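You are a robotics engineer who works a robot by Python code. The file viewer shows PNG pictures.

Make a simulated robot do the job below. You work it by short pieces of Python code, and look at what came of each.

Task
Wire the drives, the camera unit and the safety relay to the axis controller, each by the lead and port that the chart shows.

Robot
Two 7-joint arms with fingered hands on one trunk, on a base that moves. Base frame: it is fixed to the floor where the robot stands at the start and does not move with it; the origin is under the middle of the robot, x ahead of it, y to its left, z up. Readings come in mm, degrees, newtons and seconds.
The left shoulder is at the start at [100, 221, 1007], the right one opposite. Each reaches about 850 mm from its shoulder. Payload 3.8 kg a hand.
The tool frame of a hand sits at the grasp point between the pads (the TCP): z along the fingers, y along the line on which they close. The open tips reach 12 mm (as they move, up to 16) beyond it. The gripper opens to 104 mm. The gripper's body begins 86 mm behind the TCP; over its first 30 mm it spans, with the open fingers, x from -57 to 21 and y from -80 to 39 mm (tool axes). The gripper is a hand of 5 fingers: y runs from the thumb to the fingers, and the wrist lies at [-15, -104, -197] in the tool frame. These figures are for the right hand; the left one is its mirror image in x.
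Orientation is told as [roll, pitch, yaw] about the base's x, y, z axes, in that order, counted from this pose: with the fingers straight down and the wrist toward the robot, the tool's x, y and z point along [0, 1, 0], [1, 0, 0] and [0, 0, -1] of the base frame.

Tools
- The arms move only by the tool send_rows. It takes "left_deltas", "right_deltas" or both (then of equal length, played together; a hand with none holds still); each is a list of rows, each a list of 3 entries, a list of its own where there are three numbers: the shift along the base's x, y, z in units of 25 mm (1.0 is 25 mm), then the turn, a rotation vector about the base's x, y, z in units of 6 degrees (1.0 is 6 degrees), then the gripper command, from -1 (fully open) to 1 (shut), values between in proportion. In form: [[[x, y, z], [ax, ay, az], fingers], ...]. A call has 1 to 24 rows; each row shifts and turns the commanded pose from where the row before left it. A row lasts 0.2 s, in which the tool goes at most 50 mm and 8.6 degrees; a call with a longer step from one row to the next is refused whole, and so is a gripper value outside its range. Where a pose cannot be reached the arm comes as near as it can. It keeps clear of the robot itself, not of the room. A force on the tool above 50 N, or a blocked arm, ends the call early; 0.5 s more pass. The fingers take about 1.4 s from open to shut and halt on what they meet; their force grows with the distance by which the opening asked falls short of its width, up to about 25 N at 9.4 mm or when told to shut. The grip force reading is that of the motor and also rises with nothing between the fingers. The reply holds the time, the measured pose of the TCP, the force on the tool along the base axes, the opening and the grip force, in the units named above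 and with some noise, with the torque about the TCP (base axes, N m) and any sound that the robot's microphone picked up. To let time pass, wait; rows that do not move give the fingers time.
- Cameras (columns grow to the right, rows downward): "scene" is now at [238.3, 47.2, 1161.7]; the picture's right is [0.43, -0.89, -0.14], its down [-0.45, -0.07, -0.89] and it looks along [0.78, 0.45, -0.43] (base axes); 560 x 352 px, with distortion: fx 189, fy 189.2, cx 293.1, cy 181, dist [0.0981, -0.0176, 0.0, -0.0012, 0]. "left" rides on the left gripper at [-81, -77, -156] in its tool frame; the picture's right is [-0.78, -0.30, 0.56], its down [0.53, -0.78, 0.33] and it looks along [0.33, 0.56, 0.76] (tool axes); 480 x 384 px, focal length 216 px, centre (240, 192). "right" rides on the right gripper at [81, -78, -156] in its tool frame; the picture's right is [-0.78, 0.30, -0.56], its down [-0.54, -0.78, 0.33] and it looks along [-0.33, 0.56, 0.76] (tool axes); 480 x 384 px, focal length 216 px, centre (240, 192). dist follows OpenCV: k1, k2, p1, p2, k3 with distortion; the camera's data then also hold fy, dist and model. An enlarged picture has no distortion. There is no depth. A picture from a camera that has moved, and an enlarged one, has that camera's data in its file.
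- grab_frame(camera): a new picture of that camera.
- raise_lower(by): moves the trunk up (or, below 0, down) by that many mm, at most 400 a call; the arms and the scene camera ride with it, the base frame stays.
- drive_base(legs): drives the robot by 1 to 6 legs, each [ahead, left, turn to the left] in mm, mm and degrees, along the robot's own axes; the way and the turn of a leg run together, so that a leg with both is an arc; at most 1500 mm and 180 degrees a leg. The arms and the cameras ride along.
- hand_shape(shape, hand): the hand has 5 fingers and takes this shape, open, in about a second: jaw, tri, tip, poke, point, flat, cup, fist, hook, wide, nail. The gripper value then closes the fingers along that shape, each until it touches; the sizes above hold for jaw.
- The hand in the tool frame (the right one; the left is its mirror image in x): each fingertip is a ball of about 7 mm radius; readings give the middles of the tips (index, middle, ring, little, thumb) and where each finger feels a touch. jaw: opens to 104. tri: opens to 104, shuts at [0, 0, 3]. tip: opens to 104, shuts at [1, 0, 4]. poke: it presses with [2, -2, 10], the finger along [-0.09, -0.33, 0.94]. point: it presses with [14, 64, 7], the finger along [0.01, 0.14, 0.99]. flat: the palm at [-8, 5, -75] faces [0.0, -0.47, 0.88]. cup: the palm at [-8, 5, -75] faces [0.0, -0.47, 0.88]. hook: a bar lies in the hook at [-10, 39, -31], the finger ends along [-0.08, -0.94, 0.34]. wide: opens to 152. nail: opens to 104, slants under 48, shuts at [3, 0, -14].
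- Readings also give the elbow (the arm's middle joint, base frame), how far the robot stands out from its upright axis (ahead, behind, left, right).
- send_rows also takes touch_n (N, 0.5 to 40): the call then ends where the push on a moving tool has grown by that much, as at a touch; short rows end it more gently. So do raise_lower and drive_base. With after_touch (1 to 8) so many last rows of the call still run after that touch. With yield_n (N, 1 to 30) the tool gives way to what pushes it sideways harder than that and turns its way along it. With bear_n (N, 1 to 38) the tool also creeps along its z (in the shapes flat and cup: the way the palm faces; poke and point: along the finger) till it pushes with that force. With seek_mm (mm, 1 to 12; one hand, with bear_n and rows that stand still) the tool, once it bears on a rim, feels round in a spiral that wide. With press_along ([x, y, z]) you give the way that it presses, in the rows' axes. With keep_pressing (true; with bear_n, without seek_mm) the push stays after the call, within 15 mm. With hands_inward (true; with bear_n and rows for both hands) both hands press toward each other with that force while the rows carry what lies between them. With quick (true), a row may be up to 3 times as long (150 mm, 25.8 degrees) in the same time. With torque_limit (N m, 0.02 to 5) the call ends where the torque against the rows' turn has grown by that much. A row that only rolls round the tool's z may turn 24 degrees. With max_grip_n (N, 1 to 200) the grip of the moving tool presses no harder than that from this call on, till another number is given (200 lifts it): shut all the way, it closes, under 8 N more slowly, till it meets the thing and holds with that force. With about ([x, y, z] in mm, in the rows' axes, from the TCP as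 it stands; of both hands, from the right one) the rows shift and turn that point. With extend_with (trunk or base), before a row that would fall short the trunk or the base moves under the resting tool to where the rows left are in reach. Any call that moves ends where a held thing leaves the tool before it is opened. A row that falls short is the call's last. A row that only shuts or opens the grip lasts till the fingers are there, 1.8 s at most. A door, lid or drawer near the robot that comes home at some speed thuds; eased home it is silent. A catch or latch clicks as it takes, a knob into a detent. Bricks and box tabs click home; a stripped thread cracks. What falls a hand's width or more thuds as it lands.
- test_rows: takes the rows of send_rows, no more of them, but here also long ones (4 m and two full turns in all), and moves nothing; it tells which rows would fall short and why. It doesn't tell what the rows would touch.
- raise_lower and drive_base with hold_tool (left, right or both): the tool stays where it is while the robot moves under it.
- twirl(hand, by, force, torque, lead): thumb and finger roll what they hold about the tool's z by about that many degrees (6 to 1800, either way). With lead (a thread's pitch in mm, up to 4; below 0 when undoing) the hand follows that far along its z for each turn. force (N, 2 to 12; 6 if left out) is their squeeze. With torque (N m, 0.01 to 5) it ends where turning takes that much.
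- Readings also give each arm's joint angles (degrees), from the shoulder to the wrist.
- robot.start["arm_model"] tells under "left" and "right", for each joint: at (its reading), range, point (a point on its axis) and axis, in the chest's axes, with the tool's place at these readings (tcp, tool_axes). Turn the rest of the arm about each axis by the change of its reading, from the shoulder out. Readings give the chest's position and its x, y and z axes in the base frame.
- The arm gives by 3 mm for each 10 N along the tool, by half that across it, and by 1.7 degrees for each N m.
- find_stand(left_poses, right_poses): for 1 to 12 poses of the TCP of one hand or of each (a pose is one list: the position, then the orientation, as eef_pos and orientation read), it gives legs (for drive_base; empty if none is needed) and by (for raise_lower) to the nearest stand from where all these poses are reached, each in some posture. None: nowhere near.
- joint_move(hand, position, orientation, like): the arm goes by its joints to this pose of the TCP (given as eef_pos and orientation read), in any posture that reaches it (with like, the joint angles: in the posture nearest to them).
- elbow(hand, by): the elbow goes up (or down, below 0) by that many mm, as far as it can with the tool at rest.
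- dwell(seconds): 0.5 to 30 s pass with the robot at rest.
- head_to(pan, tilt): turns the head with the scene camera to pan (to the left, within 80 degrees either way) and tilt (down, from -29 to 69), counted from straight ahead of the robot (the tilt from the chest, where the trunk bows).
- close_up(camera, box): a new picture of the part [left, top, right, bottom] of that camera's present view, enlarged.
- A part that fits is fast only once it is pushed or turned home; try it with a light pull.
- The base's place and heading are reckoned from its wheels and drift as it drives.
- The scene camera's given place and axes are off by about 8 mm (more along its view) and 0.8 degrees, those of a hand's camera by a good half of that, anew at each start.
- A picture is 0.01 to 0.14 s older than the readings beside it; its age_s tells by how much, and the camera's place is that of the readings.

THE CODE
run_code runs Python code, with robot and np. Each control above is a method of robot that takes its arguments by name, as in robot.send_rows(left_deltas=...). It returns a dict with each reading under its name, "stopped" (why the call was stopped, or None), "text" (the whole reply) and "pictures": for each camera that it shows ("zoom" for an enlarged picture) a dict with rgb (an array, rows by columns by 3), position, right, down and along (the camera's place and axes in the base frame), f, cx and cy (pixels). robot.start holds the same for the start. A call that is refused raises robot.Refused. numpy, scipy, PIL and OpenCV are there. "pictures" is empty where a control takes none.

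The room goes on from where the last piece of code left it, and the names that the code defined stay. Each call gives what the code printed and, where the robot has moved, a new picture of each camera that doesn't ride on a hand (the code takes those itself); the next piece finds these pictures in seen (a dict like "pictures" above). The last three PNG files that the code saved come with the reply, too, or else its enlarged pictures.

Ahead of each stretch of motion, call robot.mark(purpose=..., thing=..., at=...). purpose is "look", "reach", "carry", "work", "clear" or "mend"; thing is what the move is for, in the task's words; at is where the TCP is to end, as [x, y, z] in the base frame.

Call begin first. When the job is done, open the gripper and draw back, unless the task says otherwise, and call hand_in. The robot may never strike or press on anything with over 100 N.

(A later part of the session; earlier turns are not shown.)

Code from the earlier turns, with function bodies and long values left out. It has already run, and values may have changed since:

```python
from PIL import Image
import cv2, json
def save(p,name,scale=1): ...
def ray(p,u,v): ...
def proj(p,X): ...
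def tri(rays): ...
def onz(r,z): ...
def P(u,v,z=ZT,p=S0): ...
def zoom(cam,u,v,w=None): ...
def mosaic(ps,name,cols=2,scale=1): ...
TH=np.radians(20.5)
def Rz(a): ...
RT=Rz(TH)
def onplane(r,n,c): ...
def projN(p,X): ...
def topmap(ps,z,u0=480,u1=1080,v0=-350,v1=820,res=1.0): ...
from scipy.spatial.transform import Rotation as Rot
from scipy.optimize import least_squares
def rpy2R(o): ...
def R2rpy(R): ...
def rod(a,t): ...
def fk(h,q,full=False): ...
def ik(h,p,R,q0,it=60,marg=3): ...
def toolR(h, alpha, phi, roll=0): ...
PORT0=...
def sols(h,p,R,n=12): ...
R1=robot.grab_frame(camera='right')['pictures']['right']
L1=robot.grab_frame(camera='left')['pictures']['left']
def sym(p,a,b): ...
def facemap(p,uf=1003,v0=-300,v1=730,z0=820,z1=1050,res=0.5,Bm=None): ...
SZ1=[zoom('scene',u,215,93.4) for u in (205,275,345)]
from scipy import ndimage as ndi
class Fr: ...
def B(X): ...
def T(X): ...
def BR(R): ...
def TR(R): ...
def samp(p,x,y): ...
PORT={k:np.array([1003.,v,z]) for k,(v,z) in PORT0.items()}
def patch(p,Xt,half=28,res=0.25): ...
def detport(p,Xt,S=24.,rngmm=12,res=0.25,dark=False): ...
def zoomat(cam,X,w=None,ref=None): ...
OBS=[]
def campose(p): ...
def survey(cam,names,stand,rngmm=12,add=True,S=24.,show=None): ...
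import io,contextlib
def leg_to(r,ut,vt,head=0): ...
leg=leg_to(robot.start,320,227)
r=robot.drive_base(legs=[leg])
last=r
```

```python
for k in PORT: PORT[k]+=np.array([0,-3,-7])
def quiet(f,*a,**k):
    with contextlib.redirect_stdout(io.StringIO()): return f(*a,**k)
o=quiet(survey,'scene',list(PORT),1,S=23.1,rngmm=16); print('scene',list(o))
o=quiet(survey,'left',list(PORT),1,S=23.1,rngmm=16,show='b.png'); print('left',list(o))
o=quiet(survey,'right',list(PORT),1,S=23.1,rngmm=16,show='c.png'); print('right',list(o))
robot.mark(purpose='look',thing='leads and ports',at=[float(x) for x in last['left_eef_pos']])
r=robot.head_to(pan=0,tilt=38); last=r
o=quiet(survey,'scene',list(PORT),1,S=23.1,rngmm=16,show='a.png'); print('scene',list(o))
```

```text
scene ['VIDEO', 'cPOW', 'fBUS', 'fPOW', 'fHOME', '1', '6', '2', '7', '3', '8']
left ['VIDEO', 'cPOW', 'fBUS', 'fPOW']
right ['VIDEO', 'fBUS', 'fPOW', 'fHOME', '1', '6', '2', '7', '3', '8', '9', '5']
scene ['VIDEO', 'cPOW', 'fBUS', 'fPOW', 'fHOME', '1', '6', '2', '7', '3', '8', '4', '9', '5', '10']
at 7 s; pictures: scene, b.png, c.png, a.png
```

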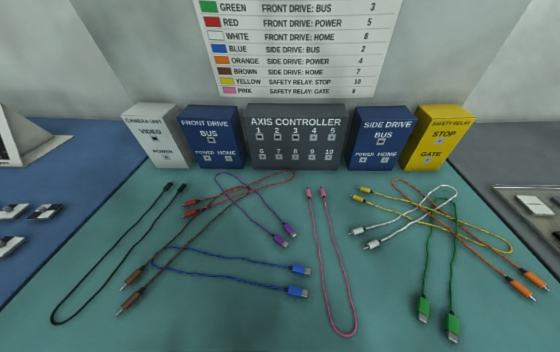

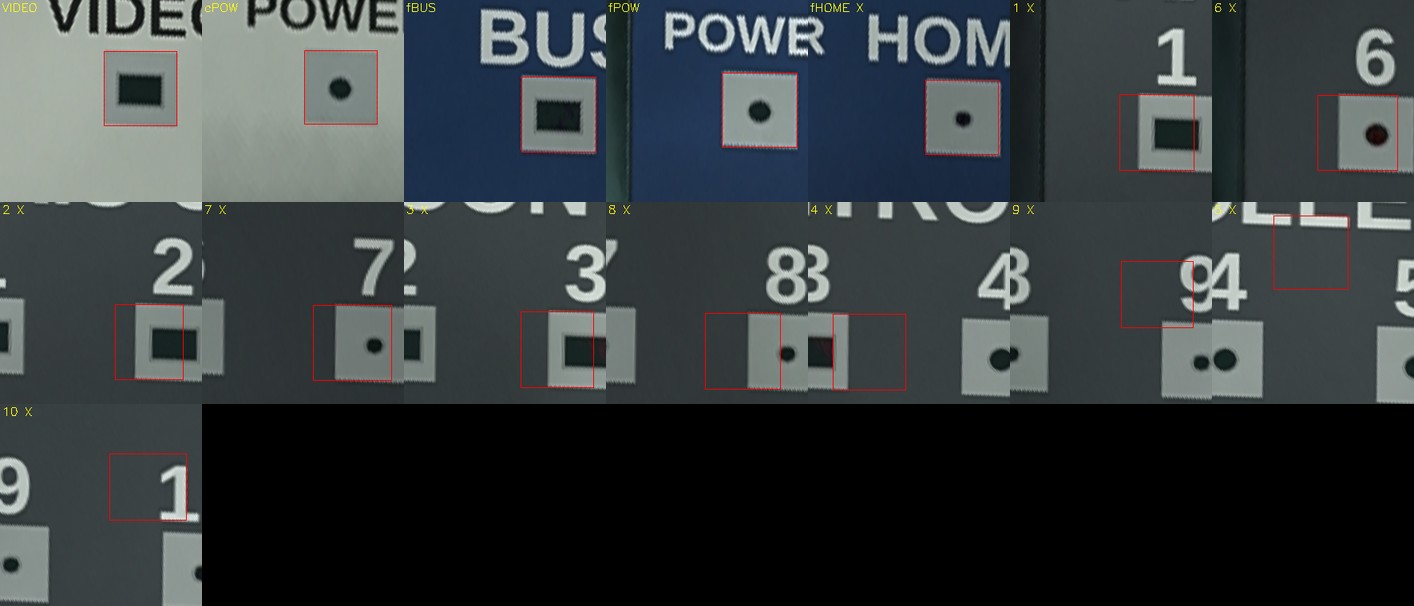

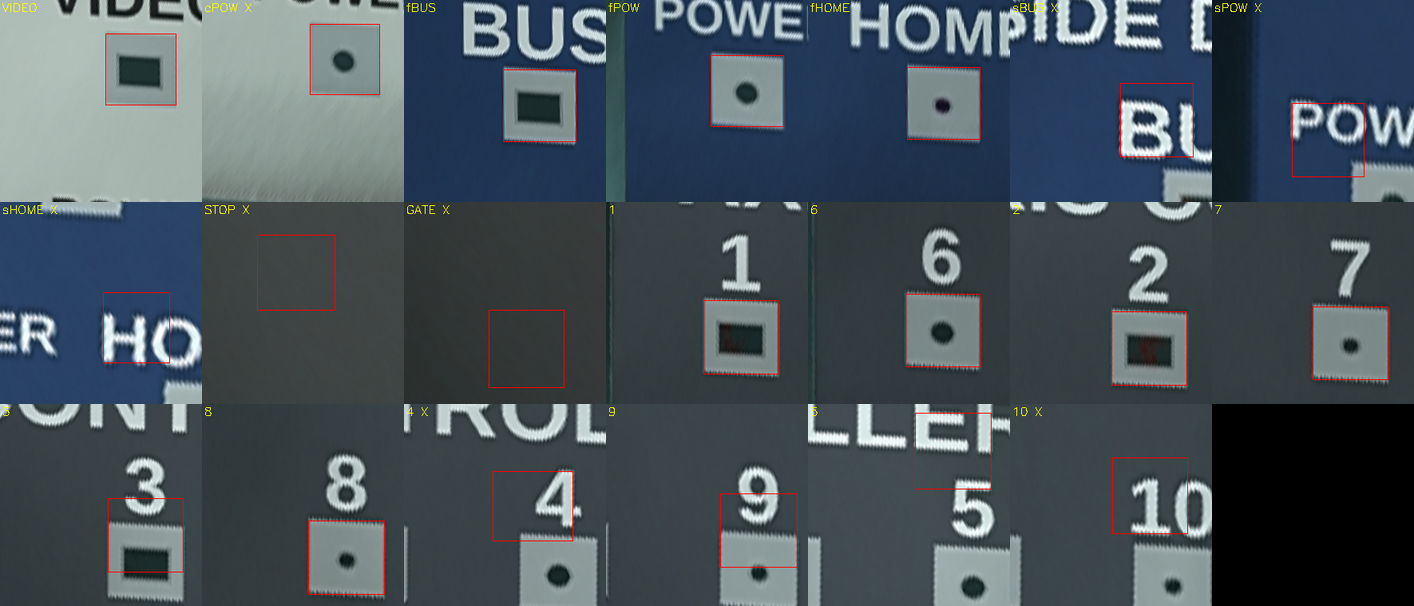

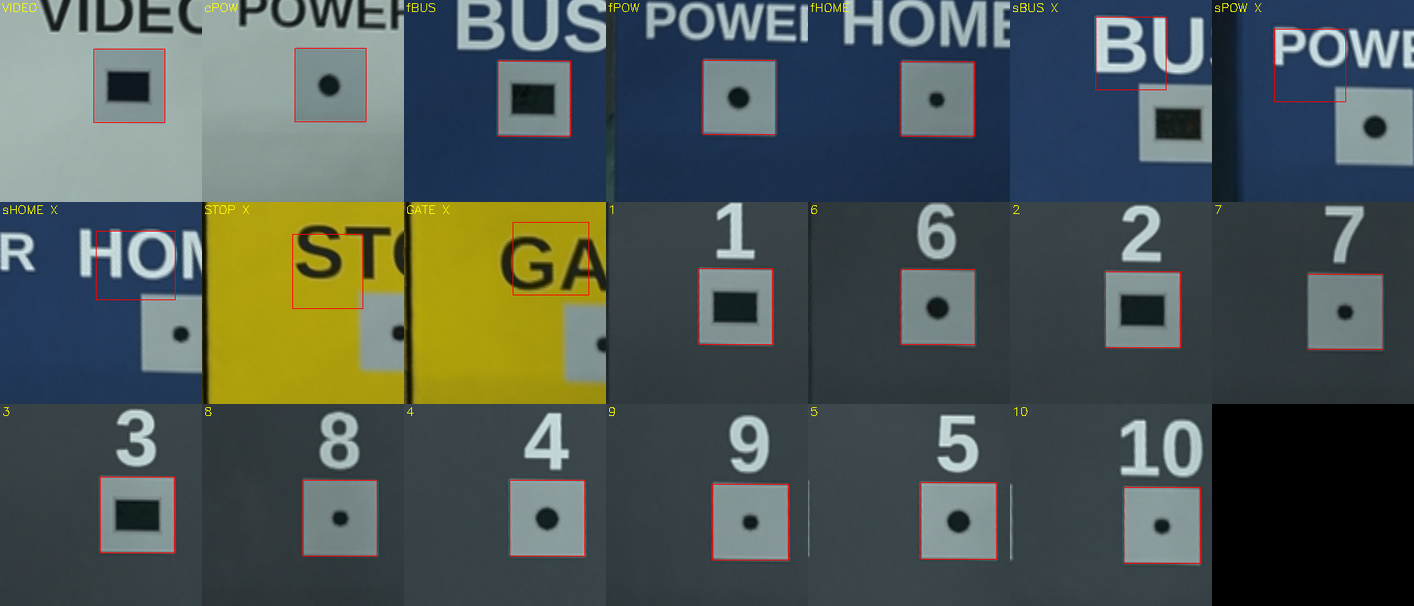

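```python
CAL={c:np.zeros(6) for c in('scene','left','right')}   # shift (camera axes, mm), turn (camera axes, deg)
STANDS={0:np.array([20.5,0,0.]),1:np.array([20.5,0,0.])}
def fix(p,cam,c=None):
    c=CAL[cam] if c is None else c
    raw=p.get('raw',p)
    M=np.array([raw['right'],raw['down'],raw['along']],float).T
    U,_,Vt=np.linalg.svd(M); M=U@Vt
    q=dict(p); q['raw']=campose(raw); q['position']=raw['position']+M@c[:3]
    M2=M@Rot.from_rotvec(np.radians(c[3:])).as_matrix()
    q['right'],q['down'],q['along']=M2.T; q['cam']=cam
    return q
_zoom=zoom
def zoom(cam,u,v,w=None): return fix(_zoom(cam,u,v,w),cam)
def grab(cam): return fix(robot.grab_frame(camera=cam)['pictures'][cam],cam)
def zoomat(cam,Xt,w=None,ref=None):
    ref=ref or grab(cam); u,v=proj(ref,B(Xt)); return zoom(cam,u,v,w)
def survey(cam,names,stand,rngmm=8,add=True,S=23.1,show=None,verbose=False,maxd=2000):
    ref=grab(cam); H,W=ref['rgb'].shape[:2]; vis=[];out={}
    for k in names:
        X=B(PORT[k]); u,v=proj(ref,X)
        if not(8<u<W-8 and 8<v<H-8) or (X-ref['position'])@ref['along']<50 or np.linalg.norm(X-ref['position'])>maxd: continue
        z=zoom(cam,u,v); d=detport(z,PORT[k],S,rngmm,dark=k in('VIDEO','cPOW'))
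        good=d['ok'] and abs(d['w']-S)<1.0 and abs(d['h']-S)<1.3 and d['q']>0.8
        if verbose and good: print(cam,k,(d['X']-PORT[k])[1:],'w,h,q %.1f %.1f %.1f'%(d['w'],d['h'],d['q']))
        cv2.putText(d['vis'],k+('' if good else ' X'),(2,14),0,0.5,(255,255,0),1); vis.append(d['vis'])
        if good:
            out[k]=dict(cam=cam,stand=stand,p=z['raw'],port=k,px=d['px'])
            if add: OBS.append(out[k])
    if show and vis: mosaic(vis,show,7,0.7)
    return out
G0=np.array([0,0,0,0, 659,492,35.5,-46,-219,56.5, 948,875,964,885.])  # box u offsets; v's; heights
GEO=G0.copy()
def ports_of(g):
    P={'VIDEO':(1003+g[0],g[4],g[10]),'cPOW':(1003+g[0],g[4],g[11]),'fBUS':(1003+g[1],g[5],g[10]),'fPOW':(1003+g[1],g[5]+g[6],g[11]),'fHOME':(1003+g[1],g[5]-g[6],g[11]),
    'sBUS':(1003+g[2],g[7],g[10]),'sPOW':(1003+g[2],g[7]+g[6],g[11]),'sHOME':(1003+g[2],g[7]-g[6],g[11]),'STOP':(1003+g[3],g[8],g[10]),'GATE':(1003+g[3],g[8],g[11])}
    for i in range(5):
        P[str(i+1)]=(1003,224+(2-i)*g[9],g[12]); P[str(i+6)]=(1003,224+(2-i)*g[9],g[13])
    return {k:np.array(v,float) for k,v in P.items()}
cams=['scene','left','right']; STAND=1
def bundle(verbose=True,prune=True):
    global GEO,OBS
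    sk=sorted(STANDS); names=list(PORT)
    ci=np.array([cams.index(o['cam']) for o in OBS]); si=np.array([sk.index(o['stand']) for o in OBS]); pi=np.array([names.index(o['port']) for o in OBS])
    pos=np.array([o['p']['position'] for o in OBS]); M=np.array([np.array([o['p']['right'],o['p']['down'],o['p']['along']]).T for o in OBS])
    dirs=np.array([[(o['px'][0]-o['p']['cx'])/o['p']['f'],(o['px'][1]-o['p']['cy'])/o['p']['f'],1] for o in OBS]); dirs/=np.linalg.norm(dirs,axis=1)[:,None]
    keys={}; gi=np.array([keys.setdefault((o['cam'],o['stand'],tuple(np.round(o['p']['position'],1))),len(keys)) for o in OBS]); ng=len(keys)
    e1=np.cross(dirs,[0,1,0]); e1/=np.linalg.norm(e1,axis=1)[:,None]; e2=np.cross(dirs,e1)
    S0_=np.array([STANDS[k] for k in sk])
    def un(x): return x[:14],x[14:32].reshape(3,6),x[32:32+3*len(sk)].reshape(-1,3),x[32+3*len(sk):].reshape(-1,6)
    def res(x,rawout=False):
        g,c,s,n=un(x); P=ports_of(g); X=np.array([P[k] for k in names])[pi]
        a=np.radians(s[si,0]); Xb=np.stack([np.cos(a)*X[:,0]-np.sin(a)*X[:,1]+s[si,1],np.sin(a)*X[:,0]+np.cos(a)*X[:,1]+s[si,2],X[:,2]],1)
        cc=c[ci]+n[gi]
        d=np.einsum('nij,ni->nj',M,Xb-pos)-cc[:,:3]
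        d=Rot.from_rotvec(np.radians(cc[:,3:])).inv().apply(d)
        e=np.stack([(d*e1).sum(1),(d*e2).sum(1)],1)
        if rawout: return e
        e=e/(0.08+np.linalg.norm(d,axis=1)[:,None]*2e-4)
        e=e*(1+(e**2).sum(1,keepdims=True)/9)**-0.4
        return np.r_[e.ravel(),(g-G0)/np.r_[[3]*4,[30]*10],(c/np.array([[6,6,8,.6,.6,.6],[4,4,5,.4,.4,.4],[4,4,5,.4,.4,.4]])).ravel(),((s-S0_)/[5,60,60]).ravel(),(n/[.25,.25,.25,.04,.04,.04]).ravel()]
    x0=np.r_[GEO,np.array([CAL[c] for c in cams]).ravel(),S0_.ravel(),np.zeros(6*ng)]
    s=least_squares(res,x0,x_scale='jac',max_nfev=60)
    g,c,st,n=un(s.x); e=np.linalg.norm(res(s.x,True),axis=1)
    GEO=g.copy(); PORT.update(ports_of(g))
    for i,k in enumerate(cams): CAL[k]=c[i].copy()
    for i,k in enumerate(sk): STANDS[k]=st[i].copy()
    Fr.th=np.radians(STANDS[STAND][0]); Fr.t=np.array([*STANDS[STAND][1:],0])
    if verbose:
        sd=np.sqrt(np.diag(np.linalg.inv(s.jac.T@s.jac)))
        print('n',len(e),'median',np.median(e).round(2),'bad',[(OBS[i]['cam'],OBS[i]['port'],e[i].round(1)) for i in np.where(e>1)[0]])
        print('geo',g,'\n sd',sd[:14])
        for i,k in enumerate(cams): print(k,c[i],'sd',sd[14+6*i:20+6*i])
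        print('stand',STANDS[STAND],'pose noise',np.abs(n).max(0))
    if prune: OBS=[o for o,ee in zip(OBS,e) if ee<1.5]
bundle()
def blank(): Image.new('RGB',(8,8)).save('n.png')
OBS=[o for o in OBS if not(o['stand']==1 and (o['cam']!='scene' or o['p']['along'][2]<-0.5))]
for c in cams: print(c,list(survey(c,list(PORT),1)))
bundle(); blank()
```

```text
n 86 median 0.06 bad [('right', '3', np.float64(3.6)), ('right', '9', np.float64(5.3)), ('right', '5', np.float64(18.6))]
geo [  -0.01   -0.1    -0.24   -0.3   649.66  484.32   35.09  -36.37 -201.6    55.09  968.14  898.04  982.99  907.9 ] 
 sd [0.48 0.36 0.42 0.58 3.21 1.97 0.27 1.98 3.23 0.42 3.95 4.42 3.84 4.34]
scene [ 2.21  0.32  0.88  0.62 -0.31 -0.04] sd [2.05 1.91 1.44 0.09 0.1  0.06]
left [-0.98  1.93  3.71  0.35  0.41  0.02] sd [3.01 2.38 2.03 0.11 0.13 0.11]
right [ 1.57 -0.71 -1.46 -0.34 -0.31 -0.34] sd [2.82 2.6  1.49 0.12 0.09 0.1 ]
stand [ 18.92 -34.03   6.42] pose noise [0.21 0.18 0.08 0.06 0.06 0.02]
scene ['VIDEO', 'cPOW', 'fBUS', 'fPOW', 'fHOME', 'sBUS', 'sPOW', 'sHOME', 'STOP', 'GATE', '1', '6', '2', '7', '3', '8', '4', '9', '5', '10']
left ['VIDEO', 'cPOW', 'fBUS', 'fPOW', 'fHOME', '1', '6', '2', '7', '3', '8', '4', '9', '5', '10']
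right ['fPOW', 'sPOW', '2', '7', '4', '9']
n 96 median 0.06 bad []
geo [   0.02    0.01   -0.01   -0.01  650.54  484.87   35.15  -36.77 -202.24   55.19  967.31  897.05  982.31  907.04] 
 sd [0.37 0.27 0.29 0.4  3.07 1.88 0.26 1.89 3.09 0.4  3.7  4.15 3.61 4.09]
scene [ 1.93  0.09  1.12  0.6  -0.29 -0.02] sd [2.03 1.86 1.42 0.08 0.09 0.06]
left [-1.5   0.9   3.1   0.28  0.41  0.03] sd [2.94 2.29 1.95 0.09 0.08 0.09]
right [ 0.48  0.   -2.18 -0.34 -0.3  -0.29] sd [2.78 2.54 1.31 0.11 0.09 0.09]
stand [ 18.86 -33.58   7.71] pose noise [0.13 0.18 0.16 0.05 0.03 0.01]
at 7 s; pictures: n.png
```

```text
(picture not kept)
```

```python
import inspect
G0=np.array([0,0,0,0, 649,484,35,-36,-201,55, 967,897,982,907.])
GSD=np.r_[[0.05]*4,[0.1]*2,0.02,0.1,0.1,0.02,[30]*4]
def bundle(verbose=True,prune=True):
    global GEO,OBS
    sk=sorted(STANDS); names=list(PORT)
    ci=np.array([cams.index(o['cam']) for o in OBS]); si=np.array([sk.index(o['stand']) for o in OBS]); pi=np.array([names.index(o['port']) for o in OBS])
    pos=np.array([o['p']['position'] for o in OBS]); M=np.array([np.array([o['p']['right'],o['p']['down'],o['p']['along']]).T for o in OBS])
    dirs=np.array([[(o['px'][0]-o['p']['cx'])/o['p']['f'],(o['px'][1]-o['p']['cy'])/o['p']['f'],1] for o in OBS]); dirs/=np.linalg.norm(dirs,axis=1)[:,None]
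    keys={}; gi=np.array([keys.setdefault((o['cam'],o['stand'],tuple(np.round(o['p']['position'],1))),len(keys)) for o in OBS]); ng=len(keys)
    e1=np.cross(dirs,[0,1,0]); e1/=np.linalg.norm(e1,axis=1)[:,None]; e2=np.cross(dirs,e1)
    S0_=np.array([STANDS[k] for k in sk])
    def un(x): return np.r_[G0[:10],G0[10:]+x[0]],x[1:19].reshape(3,6),x[19:19+3*len(sk)].reshape(-1,3),x[19+3*len(sk):].reshape(-1,6)
    P0=ports_of(G0); X0=np.array([P0[k] for k in names])[pi]
    def res(x,rawout=False):
        g,c,s,n=un(x); X=X0+[0,0,x[0]]
        a=np.radians(s[si,0]); Xb=np.stack([np.cos(a)*X[:,0]-np.sin(a)*X[:,1]+s[si,1],np.sin(a)*X[:,0]+np.cos(a)*X[:,1]+s[si,2],X[:,2]],1)
        cc=c[ci]+n[gi]
        d=np.einsum('nij,ni->nj',M,Xb-pos)-cc[:,:3]
        d=Rot.from_rotvec(np.radians(cc[:,3:])).inv().apply(d)
        e=np.stack([(d*e1).sum(1),(d*e2).sum(1)],1)
        if rawout: return e
        e=e/(0.08+np.linalg.norm(d,axis=1)[:,None]*1e-4)
        e=e*(1+(e**2).sum(1,keepdims=True)/9)**-0.4
        return np.r_[e.ravel(),x[0]/30,(c/np.array([[6,6,8,.6,.6,.6],[4,4,5,.4,.4,.4],[4,4,5,.4,.4,.4]])).ravel(),((s-S0_)/[5,60,60]).ravel(),(n/[.25,.25,.25,.04,.04,.04]).ravel()]
    x0=np.r_[GEO[10]-G0[10],np.array([CAL[c] for c in cams]).ravel(),S0_.ravel(),np.zeros(6*ng)]
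    s=least_squares(res,x0,x_scale='jac',max_nfev=60)
    g,c,st,n=un(s.x); e=np.linalg.norm(res(s.x,True),axis=1)
    GEO=g.copy(); PORT.update(ports_of(g))
    for i,k in enumerate(cams): CAL[k]=c[i].copy()
    for i,k in enumerate(sk): STANDS[k]=st[i].copy()
    Fr.th=np.radians(STANDS[STAND][0]); Fr.t=np.array([*STANDS[STAND][1:],0])
    if verbose:
        sd=np.sqrt(np.diag(np.linalg.inv(s.jac.T@s.jac)))
        print('n',len(e),'median',np.median(e).round(2),'max',e.max().round(2),'bad',[(OBS[i]['cam'],OBS[i]['port'],float(e[i].round(1))) for i in np.where(e>0.7)[0]])
        print('z',g[10:],'sd',sd[0].round(2))
        for i,k in enumerate(cams): print(k,c[i],'sd',sd[1+6*i:7+6*i])
        print('stand',STANDS[STAND],'pose noise',np.abs(n).max(0))
    if prune: OBS=[o for o,ee in zip(OBS,e) if ee<1.0]
bundle()
survey('scene',['VIDEO','2','9','GATE'],1,add=False,verbose=True)
ims=[]
for v in (649,484,224,-36,-201):
    z=zoomat('scene',[1003,v,850]); im,g,ok=patch(z,np.array([1003,v,850.]),30,0.25)
    prof=im[:,100:140].mean(1); gr=np.linalg.norm(np.gradient(ndi.gaussian_filter1d(prof,1.5,axis=0),axis=0),axis=1)
    print(v,850-g[gr.argmax()]); ims.append(im.astype(np.uint8))
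mosaic(ims,'a.png',5)
print('robot',T([*last['robot x, y, heading'][:2],0]),last['robot x, y, heading'][2]-np.degrees(Fr.th))
```

```text
n 96 median 0.05 max 0.19 bad []
z [968.98 898.98 983.98 908.98] sd 1.87
scene [ 2.31 -0.37  0.81  0.6  -0.3  -0.04] sd [1.98 1.8  1.14 0.05 0.09 0.05]
left [-0.01  0.73  2.78  0.29  0.4  -0.01] sd [0.97 2.22 1.8  0.08 0.06 0.08]
right [ 0.71  0.67 -2.01 -0.32 -0.31 -0.32] sd [2.66 1.11 1.04 0.08 0.06 0.08]
stand [ 18.9  -34.52   6.29] pose noise [0.14 0.23 0.28 0.06 0.02 0.02]
scene VIDEO [ 0.41 -0.41] w,h,q 22.1 22.3 5.4
scene 2 [ 0.32 -0.29] w,h,q 22.4 22.3 16.7
scene 9 [ 0.12 -0.32] w,h,q 22.3 22.3 16.5
scene GATE [ 0.2  -0.22] w,h,q 22.9 22.7 3.5
649 851.0
484 833.25
224 850.5
-36 850.75
-201 851.25
robot [345.52 220.37   0.  ] 1.0006606400809694
at 7 s; pictures: a.png
```

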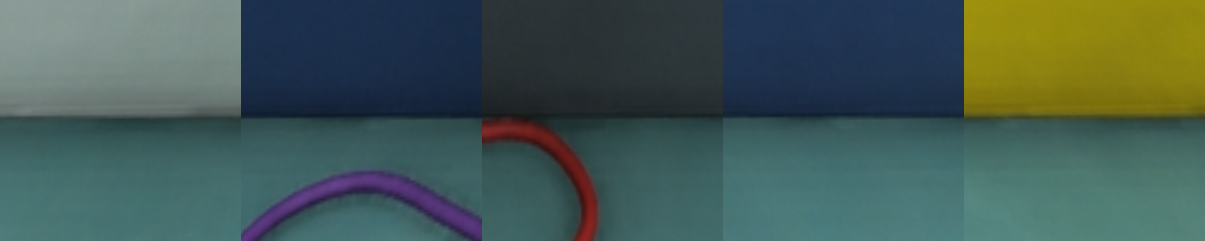

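```python
ZT=850.
from scipy.spatial import ConvexHull
def topmap(ps,z,u0=500,u1=1020,v0=-320,v1=780,res=1.0,grid=100):
    U,V=np.meshgrid(np.arange(u1,u0,-res),np.arange(v1,v0,-res),indexing='ij')
    X=B(np.stack([U,V,np.full_like(U,z,dtype=float)],-1))
    out=np.zeros(U.shape+(3,),np.uint8)
    for p in ps:
        x,y,dd=projN(p,X); h,w=p['rgb'].shape[:2]
        m=(x>1)&(x<w-2)&(y>1)&(y<h-2)&(dd>0)
        if 'dist' in p: m&=dd/np.linalg.norm(X-p['position'],axis=-1)>0.45
        im=cv2.remap(p['rgb'],(x-.5).astype(np.float32),(y-.5).astype(np.float32),cv2.INTER_LINEAR)
        out[m]=im[m]
    for u in range(int(np.ceil(u0/grid))*grid,int(u1),grid):
        r=min(int((u1-u)/res),out.shape[0]-1); out[r,::5]=255; cv2.putText(out,str(u),(2,r-2),0,0.4,(255,255,255),1)
    for v in range(int(np.ceil(v0/grid))*grid,int(v1),grid):
        c=min(int((v1-v)/res),out.shape[1]-1); out[::5,c]=255; cv2.putText(out,str(v),(c+2,out.shape[0]-4),0,0.4,(255,255,255),1)
    return out
def tablemap(name='map.png',z=None,res=0.8,**k):
    ref=grab('scene')
    zs=[zoom('scene',u,v,190) for v in (150,250,300) for u in (95,270,445)]
    Image.fromarray(topmap([ref]+zs,z or ZT+7,res=res,**k)).save(name)
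tablemap()
```

```text
at 7 s; pictures: map.png
```

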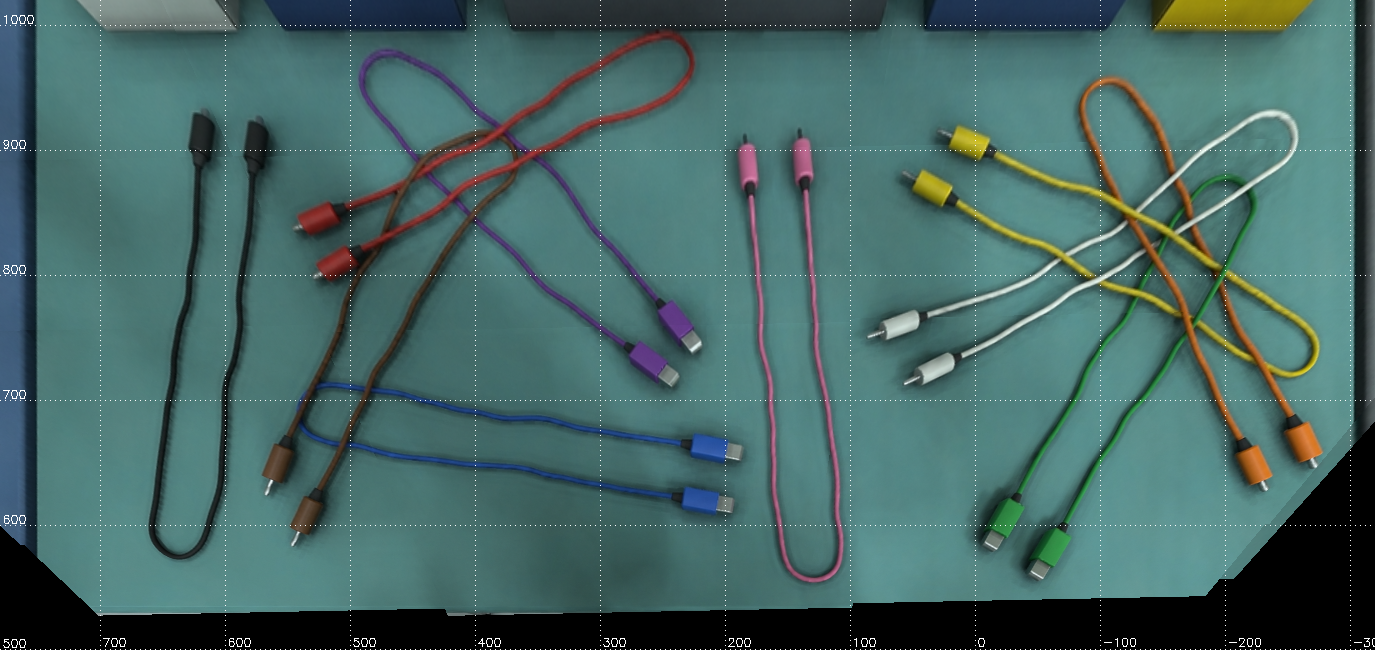

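```python
KIND={'black':'barrel','red':'barrel','orange':'barrel','pink':'jack','yellow':'jack','white':'jack','brown':'jack','blue':'bus','green':'bus','purple':'video'}
# body length, width, height; nose length, width, height
DIM={'barrel':np.array([32,14,14,10,5.5,5.5]),'jack':np.array([28,13,13,14,3.5,3.5]),'bus':np.array([28,16,14,12,12,8.]),'video':np.array([28,16,14,12,12,7.])}
_A=np.linspace(0,2*np.pi,48,endpoint=False)
def ring(x,r): return np.stack([np.full_like(_A,x),r*np.cos(_A),r*np.sin(_A)],1)
def rect(x,w,h,c=0.7): return np.array([[x,sy*a,sz*b] for sy in(1,-1) for sz in(1,-1) for a,b in((w/2,h/2-c),(w/2-c,h/2))])
def parts(kind,d):
    L,W,H,l,w,h=d
    if kind in('barrel','jack'):
        r=W/2;q=w/2
        return [np.r_[ring(0,r-.8),ring(-.8,r),ring(-L+.8,r),ring(-L,r-.8)],np.r_[ring(0,q),ring(l-1.5,q),ring(l,q*0.55)],np.r_[ring(-L,4.6),ring(-L-9,2.8)]]
    return [np.r_[rect(0,W-1.4,H-1.4),rect(-.7,W,H),rect(-L+.7,W,H),rect(-L,W-1.4,H-1.4)],np.r_[rect(0,w,h,.3),rect(l-2.5,w,h,.3),rect(l,w-1,h-3,.3)],np.r_[ring(-L,4.6),ring(-L-9,2.8)]]
def plugR(yaw,pitch,roll): return Rot.from_euler('ZYX',[yaw,-pitch,roll],degrees=True).as_matrix()
def pp(p,Xt):
    x,y,d=projN(p,B(Xt)); return np.stack([x,y],-1)
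def inhull(H,pts,m): return (pts@H.equations[:,:2].T+H.equations[:,2]).max(1)<m
def sil_samples(p,kind,d,pos,R,occl=None):
    ps=parts(kind,d); P2=[pp(p,pos+a@R.T) for a in ps]; Hs=[ConvexHull(a) for a in P2]
    sc=p['f']/((B(pos)-p['position'])@p['along']); out=[]
    for k in (0,1):
        vs=Hs[k].vertices; n=len(vs); a=P2[k][vs]; b=np.roll(a,-1,0); ln=np.linalg.norm(b-a,axis=1); cum=np.r_[0,np.cumsum(ln)]
        s=np.arange(0,cum[-1],sc*(0.7 if k==0 else 0.5)); i=np.searchsorted(cum,s,side='right')-1; t=(s-cum[i])/ln[i]
        pt=a[i]+(b[i]-a[i])*t[:,None]; dd=(b[i]-a[i])/ln[i][:,None]; nn=np.stack([dd[:,1],-dd[:,0]],1)
        ok=np.ones(len(s),bool)
        for j in range(3):
            if j!=k: ok&=~inhull(Hs[j],pt,sc*0.8)
        h,w=p['rgb'].shape[:2]; ok&=(pt[:,0]>3)&(pt[:,0]<w-3)&(pt[:,1]>3)&(pt[:,1]<h-3)
        if occl is not None: ok&=~occl(p,pt)
        for m in np.where(ok)[0]: out.append((k,vs[i[m]],vs[(i[m]+1)%n],t[m],*pt[m],*nn[m]))
    return np.array(out),sc
def find_edges(p,S,sc,rg,col=None):
    ts=np.arange(-rg*sc-3,rg*sc+3.01,0.5)
    X=S[:,4,None]+S[:,6,None]*ts; Y=S[:,5,None]+S[:,7,None]*ts
    C=samp(p,X,Y); C=ndi.gaussian_filter1d(C,1.6,axis=1)
    F=np.log(C+12); ch=F-F.mean(2,keepdims=True)
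    g=np.sqrt((np.gradient(F.mean(2),axis=1))**2+4*(np.gradient(ch,axis=1)**2).sum(2))
    g2=np.linalg.norm(np.gradient(C,axis=1),axis=2)
    w=np.exp(-0.5*(ts/(rg*sc*0.9))**2); w[:5]=0;w[-5:]=0
    j=(g*w).argmax(1); off=np.zeros(len(S))
    for i,jj in enumerate(j):
        jj=min(max(jj,4),len(ts)-5); a=g2[i,jj-4:jj+5]; a=np.clip(a-0.6*a.max(),0,None); off[i]=(a@ts[jj-4:jj+5])/max(a.sum(),1e-9)
    return off,g[np.arange(len(S)),j]
def fitplug(views,kind,x0,free,d0=None,freed=(),rgs=(3,2,1.2,0.8,0.6),occl=None,prior=None,Tm=None):
    # x: u,v,z,yaw,pitch,roll of the body's front centre; free: indices that may change
    x=np.array(x0,float); d=np.array(DIM[kind] if d0 is None else d0,float); free=list(free); freed=list(freed)
    def un(y):
        xx=x.copy(); dd=d.copy(); xx[free]=y[:len(free)]; dd[freed]=y[len(free):]
        if kind in('barrel','jack'): dd[2]=dd[1]; dd[5]=dd[4]
        if 2 not in free: xx[2]=ZT+dd[2]/2
        return xx,dd
    for rg in rgs:
        E=[]
        for p in views:
            S,sc=sil_samples(p,kind,d,x[:3],plugR(*x[3:]),occl)
            if len(S)==0: continue
            off,st=find_edges(p,S,sc,rg); ok=st>0.012
            E.append((p,S[ok],S[ok,4:6]+S[ok,6:8]*off[ok,None],sc))
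        def res(y,rawout=False):
            xx,dd=un(y); ps=parts(kind,dd); R=plugR(*xx[3:]); o=[]
            al=np.concatenate(ps[:2]); o0=len(ps[0])
            for p,S,e,sc in E:
                of=(S[:,0]*o0).astype(int); X=al[S[:,1].astype(int)+of]*(1-S[:,3:4])+al[S[:,2].astype(int)+of]*S[:,3:4]
                o.append(((pp(p,xx[:3]+X@R.T)-e)*S[:,6:8]).sum(1)/sc)
            o=np.concatenate(o)
            if rawout: return o
            s=max(rg*0.25,0.12); o=o/s; o=o/np.sqrt(1+o*o)*(1+0.02*o*o)**0.25
            pr=prior(xx,dd) if prior else []
            return np.r_[o*0.5,pr,(y-y0)*0.02]
        y0=np.r_[x[free],d[freed]]
        s=least_squares(res,y0,max_nfev=20); x,d=un(s.x)
    e=res(s.x,True)
    return dict(x=x,d=d,inl=float((np.abs(e)<0.25).mean()),n=len(e),E=E,sd=np.sqrt(np.diag(np.linalg.inv(s.jac.T@s.jac))),kind=kind)
def overlay(p,f,half=36,size=330,extra=None):
    x=f['x'];R=plugR(*x[3:]); c=pp(p,x[:3]-R[:,0]*8); sc=p['f']/((B(x[:3])-p['position'])@p['along'])
    k=size/(2*half*sc); M=np.array([[k,0,size/2-k*(c[0]-.5)],[0,k,size/2-k*(c[1]-.5)]])
    im=cv2.warpAffine(p['rgb'],M,(size,size),flags=cv2.INTER_CUBIC)
    for a in parts(f['kind'],f['d'])[:2]:
        P2=(pp(p,x[:3]+a@R.T)-c)*k+size/2; cv2.polylines(im,[np.round(P2[ConvexHull(P2).vertices]*16).astype(np.int32)],True,(255,255,255) if extra!='w' else (255,0,0),1,cv2.LINE_AA,4)
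    return im
G={'black1':(924,618,-3),'black2':(918,574,-4),'red1':(840,541,112),'red2':(803,525,115),'brown1':(637,563,160),'brown2':(596,540,155),'blue1':(660,200,-98),'blue2':(617,207,-98),
'purple1':(752,231,-142),'purple2':(724,251,-130),'pink1':(902,183,5),'pink2':(906,139,5),'yellow1':(911,18,68),'yellow2':(876,47,60),'white1':(756,73,110),'white2':(719,44,115),
'green1':(594,-19,148),'green2':(570,-55,150),'orange1':(637,-229,-155),'orange2':(655,-268,-152)}
PL={};ims=[]; refs={c:grab(c) for c in cams}
for k,(u,v,a) in G.items():
    kind=KIND[k[:-1]]; X=np.array([u,v,ZT+7.]); vs=[zoomat('scene',X,ref=refs['scene'])]
    f=fitplug(vs,kind,[*X,a,0,0],[0,1,3],rgs=(4,3,2))
    f=fitplug(vs,kind,f['x'],[0,1,3],freed=[0,1,3,4] if kind in('jack','barrel') else range(6),rgs=(2,1.5,1,0.8))
    PL[k]=f['x']; print(k,f['x'][:4],f['d'],round(f['inl'],2)); ims.append(overlay(vs[0],f,size=270,extra='w' if 'white' in k else None))
mosaic(ims,'a.png',5)
```

```text
black1 [924.56 617.15 856.69  -8.18] [32.96 13.39 13.39  8.63  5.55  5.55] 0.88
black2 [918.46 573.73 856.68  -8.19] [32.69 13.36 13.36  8.64  5.51  5.51] 0.66
red1 [837.94 543.35 856.68 113.56] [33.67 13.36 13.36  9.9   1.49  1.49] 0.87
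red2 [802.57 522.36 856.78 120.48] [35.57 13.57 13.57  8.35  1.73  1.73] 0.84
brown1 [636.74 563.21 856.75 158.6 ] [28.02 13.5  13.5  13.27  1.36  1.36] 0.98
brown2 [595.58 541.28 856.8  154.36] [27.81 13.61 13.61 13.16  1.31  1.31] 0.98
blue1 [ 659.08  199.11  856.   -101.15] [28.16 15.35 12.01 12.71  8.05 18.33] 0.91
blue2 [ 617.07  206.39  856.75 -100.03] [27.99 14.97 13.5  12.76  9.88 14.83] 0.9
purple1 [ 751.4   230.84  855.82 -141.48] [28.17 15.18 11.64 11.21 12.45  5.57] 0.83
purple2 [ 722.3   250.22  856.34 -126.39] [27.98 15.27 12.68 12.02 11.84  7.87] 0.83
pink1 [899.82 183.32 856.86   5.91] [28.17 13.73 13.73 13.32  3.26  3.26] 1.0
pink2 [904.19 139.63 856.88   5.9 ] [28.01 13.75 13.75 13.32  3.33  3.33] 0.98
yellow1 [911.54  17.63 856.6   68.08] [27.03 13.19 13.19 13.9   1.06  1.06] 0.95
yellow2 [876.66  46.7  856.69  61.22] [27.81 13.38 13.38 13.04  1.54  1.54] 0.95
white1 [755.38  74.38 856.88 110.13] [27.98 13.76 13.76 12.35  2.52  2.52] 0.91
white2 [719.15  45.77 856.98 115.71] [27.67 13.97 13.97 12.53  2.8   2.8 ] 0.96
green1 [592.9  -16.3  856.03 150.29] [33.1  15.72 12.06  9.03 14.24 -0.16] 0.84
green2 [569.34 -52.77 856.3  149.27] [28.17 15.48 12.6  11.36 14.22  2.95] 0.93
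orange1 [ 636.05 -229.    856.71 -153.7 ] [34.57 13.42 13.42  7.86  4.8   4.8 ] 0.77
orange2 [ 654.3  -268.87  856.76 -153.51] [33.64 13.51 13.51  8.74  1.56  1.56] 0.82
at 7 s; pictures: a.png
```

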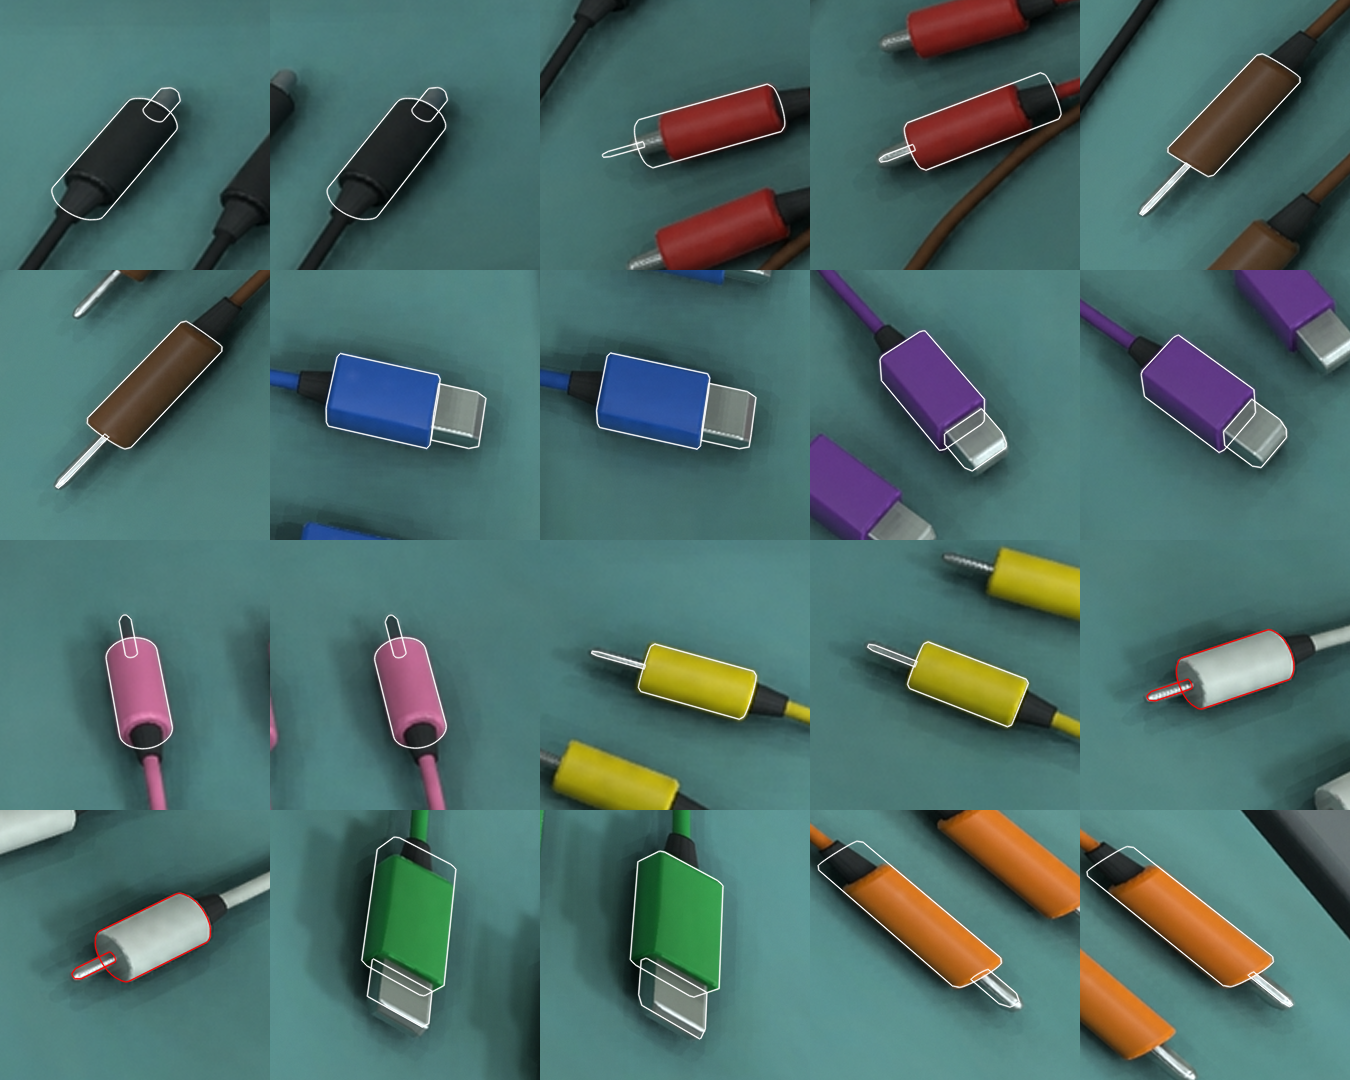

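```python
DIM.update({'barrel':np.array([28,13.6,13.6,9.3,5.5,5.5]),'jack':np.array([28,13.7,13.7,13.5,3.4,3.4]),'bus':np.array([28,15.3,12.5,12.5,11.7,8.]),'video':np.array([28,15.3,12.3,11.5,12,7.])})
PHI=32.
def W2R(h,w): return Rot.from_euler('ZXY',[w[3],w[5],-w[4]],degrees=True).as_matrix()@toolR(h,0,0)
def R2W(h,R):
    a,ro,f=Rot.from_matrix(R@toolR(h,0,0).T).as_euler('ZXY',degrees=True); return np.array([a,-f,ro])
def tcp(h,r=None):
    r=r or last; return T(r[h+'_eef_pos']),TR(rpy2R(r[h+'_orientation']))
ALPHA={'left':-90.,'right':90.}; WID={'left':104.,'right':104.}
def cur(h):
    p,R=tcp(h); w=np.r_[p,R2W(h,R),WID[h]]
    w[3]+=360*np.round((ALPHA[h]-w[3])/360); return w
def gcmd(w): return float(np.clip(1-2*w/104,-1,1))
def plan(h,wps,vmax=42,wmax=7.8,start=None,smooth=3):
    W=np.array([cur(h) if start is None else start]+[np.array(w,float) for w in wps])
    vm=np.broadcast_to(vmax,(len(wps),))
    dur=[max(np.linalg.norm(b[:3]-a[:3])/v,np.linalg.norm(b[3:6]-a[3:6])/wmax,abs(b[6]-a[6])/16,1e-3) for a,b,v in zip(W[:-1],W[1:],vm)]
    cum=np.r_[0,np.cumsum(dur)]; n=int(np.ceil(cum[-1])); ts=np.linspace(0,cum[-1],n+1)
    Q=np.stack([np.interp(ts,cum,W[:,i]) for i in range(7)],1)
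    k=smooth if n>2 else min(smooth,2)
    if k>1:
        Q=np.r_[[Q[0]]*(k-1),Q,[Q[-1]]*(k-1)]; Q=np.stack([np.convolve(Q[:,i],np.ones(k)/k,'valid') for i in range(7)],1)
    return Q
def torows(h,Q):
    rows=[]
    for a,b in zip(Q[:-1],Q[1:]):
        dp=Rz(Fr.th)@(b[:3]-a[:3]); dr=Rot.from_matrix(BR(W2R(h,b))@BR(W2R(h,a)).T).as_rotvec(degrees=True)
        rows.append([(dp/25).tolist(),(dr/6).tolist(),gcmd(b[6])])
    return rows
def brief(r,h):
    p,R=tcp(h,r); F=Rz(Fr.th).T@np.array(r[h+'_force'])
    print('t%.1f'%r['time'],h,'tcp',p.round(1),'a,phi,roll',R2W(h,R).round(1),'F',F.round(1),'w',r[h+'_gripper_width'],'gf',r[h+'_grip_force'],'q',np.round(r[h+'_joint angles']).astype(int).tolist(),'elb',T(r[h+'_elbow']).round(0),'| stop:',r['stopped'])
    known=set(robot.start.keys())
    for l in r['text'].split('\n'):
        if l.split(':')[0] not in known and l.strip(): print('   >',l)
def test(h,Q):
    rows=torows(h,Q[::int(np.ceil((len(Q)-1)/24))] if len(Q)>25 else Q)
    if len(Q)>25:
        idx=np.round(np.linspace(0,len(Q)-1,25)).astype(int); rows=torows(h,Q[idx])
    t=robot.test_rows(**{h+'_deltas':rows}); print(t['text']); return t
def run(h,Q,Q2=None,**kw):
    global last
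    rows=torows(h,Q); o='left' if h=='right' else 'right'; rows2=None
    if Q2 is not None:
        rows2=torows(o,Q2); n=max(len(rows),len(rows2))
        rows+=[[[0,0,0],[0,0,0],rows[-1][2]]]*(n-len(rows)); rows2+=[[[0,0,0],[0,0,0],rows2[-1][2]]]*(n-len(rows2))
    nch=int(np.ceil(len(rows)/24)); sz=int(np.ceil(len(rows)/nch))
    for i in range(0,len(rows),sz):
        a={h+'_deltas':rows[i:i+sz]}
        if rows2: a[o+'_deltas']=rows2[i:i+sz]
        last=robot.send_rows(**a,**kw)
        j=min(i+sz,len(Q)-1); ALPHA[h]=Q[j,3]; WID[h]=Q[j,6]
        if rows2: j=min(i+sz,len(Q2)-1); ALPHA[o]=Q2[j,3]; WID[o]=Q2[j,6]
        if last['stopped']: break
    brief(last,h)
    if rows2: brief(last,o)
    return last
def mark(purpose,thing,w): robot.mark(purpose=purpose,thing=thing,at=[float(x) for x in B(np.array(w[:3]))])
BALL=np.array([0,0,3.3]); GRIP=14.5
def graspW(h,x,width=27,dz=0,phi=None,grip=None):
    w=np.array([0,0,0,x[3],PHI if phi is None else phi,0,width],float)
    c=np.array([x[0],x[1],ZT+7+dz])-plugR(x[3],0,0)[:,0]*(GRIP if grip is None else grip)
    w[:3]=c-W2R(h,w)@BALL; return w
def chest(r=None):
    r=r or last; return T(r['chest position']),TR(np.array(r['chest axes']).T)
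def ikW(h,w,q0,ch=None):
    cp,cR=ch or chest(); return ik(h,cR.T@(w[:3]-cp),cR.T@W2R(h,w),q0)
def fkW(h,q):
    cp,cR=chest(); p,R,a,pt=fk(h,q,True); return cp+cR@p,cR@R,pt@cR.T+cp
for k in ('black1','black2','red1','red2','orange1','orange2','green1'):
    u,v,a=G[k]; X=np.array([u,v,ZT+7.]); PL[k]=fitplug([zoomat('scene',X)],KIND[k[:-1]],[*X,a,0,0],[0,1,3],rgs=(4,3,2,1.2,0.8))['x']; print(k,PL[k])
print(cur('left'),cur('right'))
w=graspW('left',PL['black1'],dz=70); print(w)
Q=plan('left',[w]); print(len(Q)); t=test('left',Q); print(t.keys())
q1,e=ikW('left',w,[43,14,3,79,-24,-89,84]); print(q1,e)
q0=np.array(last['left_joint angles'])
for s in np.linspace(0,1,9):
    p,R,pt=fkW('left',q0+(q1-q0)*s); print(p.round(0),R2W('left',R).round(0),pt[3].round(0),pt[5].round(0))
blank()
```

```text
black1 [924.34 617.11 856.8   -7.96   0.     0.  ]
black2 [917.88 573.71 856.8   -7.64   0.     0.  ]
red1 [840.13 537.55 856.8  113.97   0.     0.  ]
red2 [802.35 522.27 856.8  121.23   0.     0.  ]
orange1 [ 635.93 -228.66  856.8  -154.43    0.      0.  ]
orange2 [ 654.13 -268.34  856.8  -155.09    0.      0.  ]
green1 [596.07 -18.06 856.25 150.2    0.     0.  ]
[ 673.53  607.28 1406.7   -89.2    -0.2    -0.2   104.  ] [ 777.92  220.63 1446.2    90.9    -0.      0.1   104.  ]
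[908.24 619.36 929.8   -7.96  32.     0.    27.  ]
16
every row is in reach
left fingertips at the last pose, as now bent (base frame): [[615.0, 942.0, 928.0], [594.0, 875.0, 965.0], [577.0, 869.0, 963.0], [565.0, 865.0, 962.0], [638.0, 827.0, 928.0]]
dict_keys(['stopped', 'text', 'every row is in reach', 'left fingertips at the last pose, as now bent (base frame)', 'pictures'])
[ 25.37  12.88   6.23 109.25 -17.75 -90.5   78.97] 0.03243031805046643
[ 673.  606. 1408.] [-89.  -0.  -0.] [ 367.  670. 1350.] [ 569.  619. 1605.]
[ 707.  695. 1342.] [-73.   5.   0.] [ 379.  708. 1290.] [ 597.  696. 1537.]
[ 738.  759. 1259.] [-59.   9.  -1.] [ 395.  729. 1222.] [ 628.  748. 1454.]
[ 769.  795. 1170.] [-47.  12.  -3.] [ 414.  733. 1152.] [ 662.  771. 1365.]
[ 800.  802. 1084.] [-37.  13.  -3.] [ 434.  719. 1083.] [ 696.  765. 1278.]
[ 831.  783. 1011.] [-29.  15.  -3.] [ 455.  687. 1021.] [ 726.  732. 1202.]
[861. 741. 958.] [-21.  19.  -2.] [475. 640. 969.] [ 752.  678. 1142.]
[888. 684. 930.] [-15.  25.  -0.] [491. 580. 930.] [ 770.  608. 1104.]
[908. 619. 930.] [-8. 32. -0.] [504. 512. 907.] [ 778.  532. 1089.]
at 7 s; pictures: scene, n.png
```

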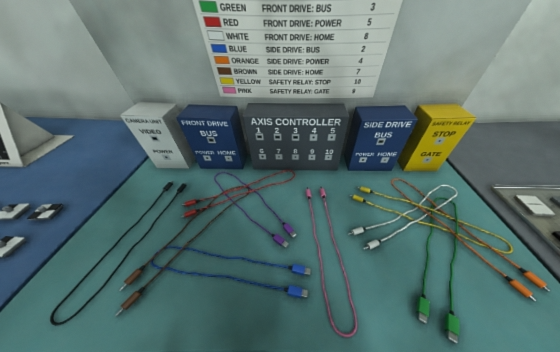

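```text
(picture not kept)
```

```python
wg=graspW('left',PL['black1']); mark('reach','black lead plug',wg)
w=graspW('left',PL['black1'],dz=45); w1=w.copy(); w1[2]+=70; w1[0]-=10
run('left',plan('left',[w1,w],vmax=[42,30]))
print(last['left_fingertips'])
Lg=grab('left'); save(Lg,'L.png',2)
z=zoomat('left',PL['black1'][:3],120); save(z,'z.png',2)
print(list(survey('left',list(PORT),1,S=22.3,verbose=True,show='a.png')))
```

```text
t11.0 left tcp [908.5 617.6 904.9] a,phi,roll [-7.9 31.8 -0.1] F [-0.4 -0.7  0.5] w 26.3 gf 0.0 q [-46, 128, 24, 108, 48, -62, 163] elb [ 552.  666. 1261.] | stop: None
   > left joints allow a turn about the tool's z of: [90.0, -40.0]
[[-0.4, 20.9, 4.1], [8.3, -4.1, -46.3], [24.8, -6.6, -54.8], [37.7, -7.6, -62.1], [0.2, -21.0, 2.8]]
left VIDEO [-1.35 -2.45] w,h,q 22.5 22.7 6.3
left cPOW [-1.36 -3.61] w,h,q 22.5 22.5 5.6
left fPOW [-3.38 -3.68] w,h,q 22.7 22.5 21.1
['VIDEO', 'cPOW', 'fPOW']
at 11 s; pictures: scene, L.png, z.png, a.png
```

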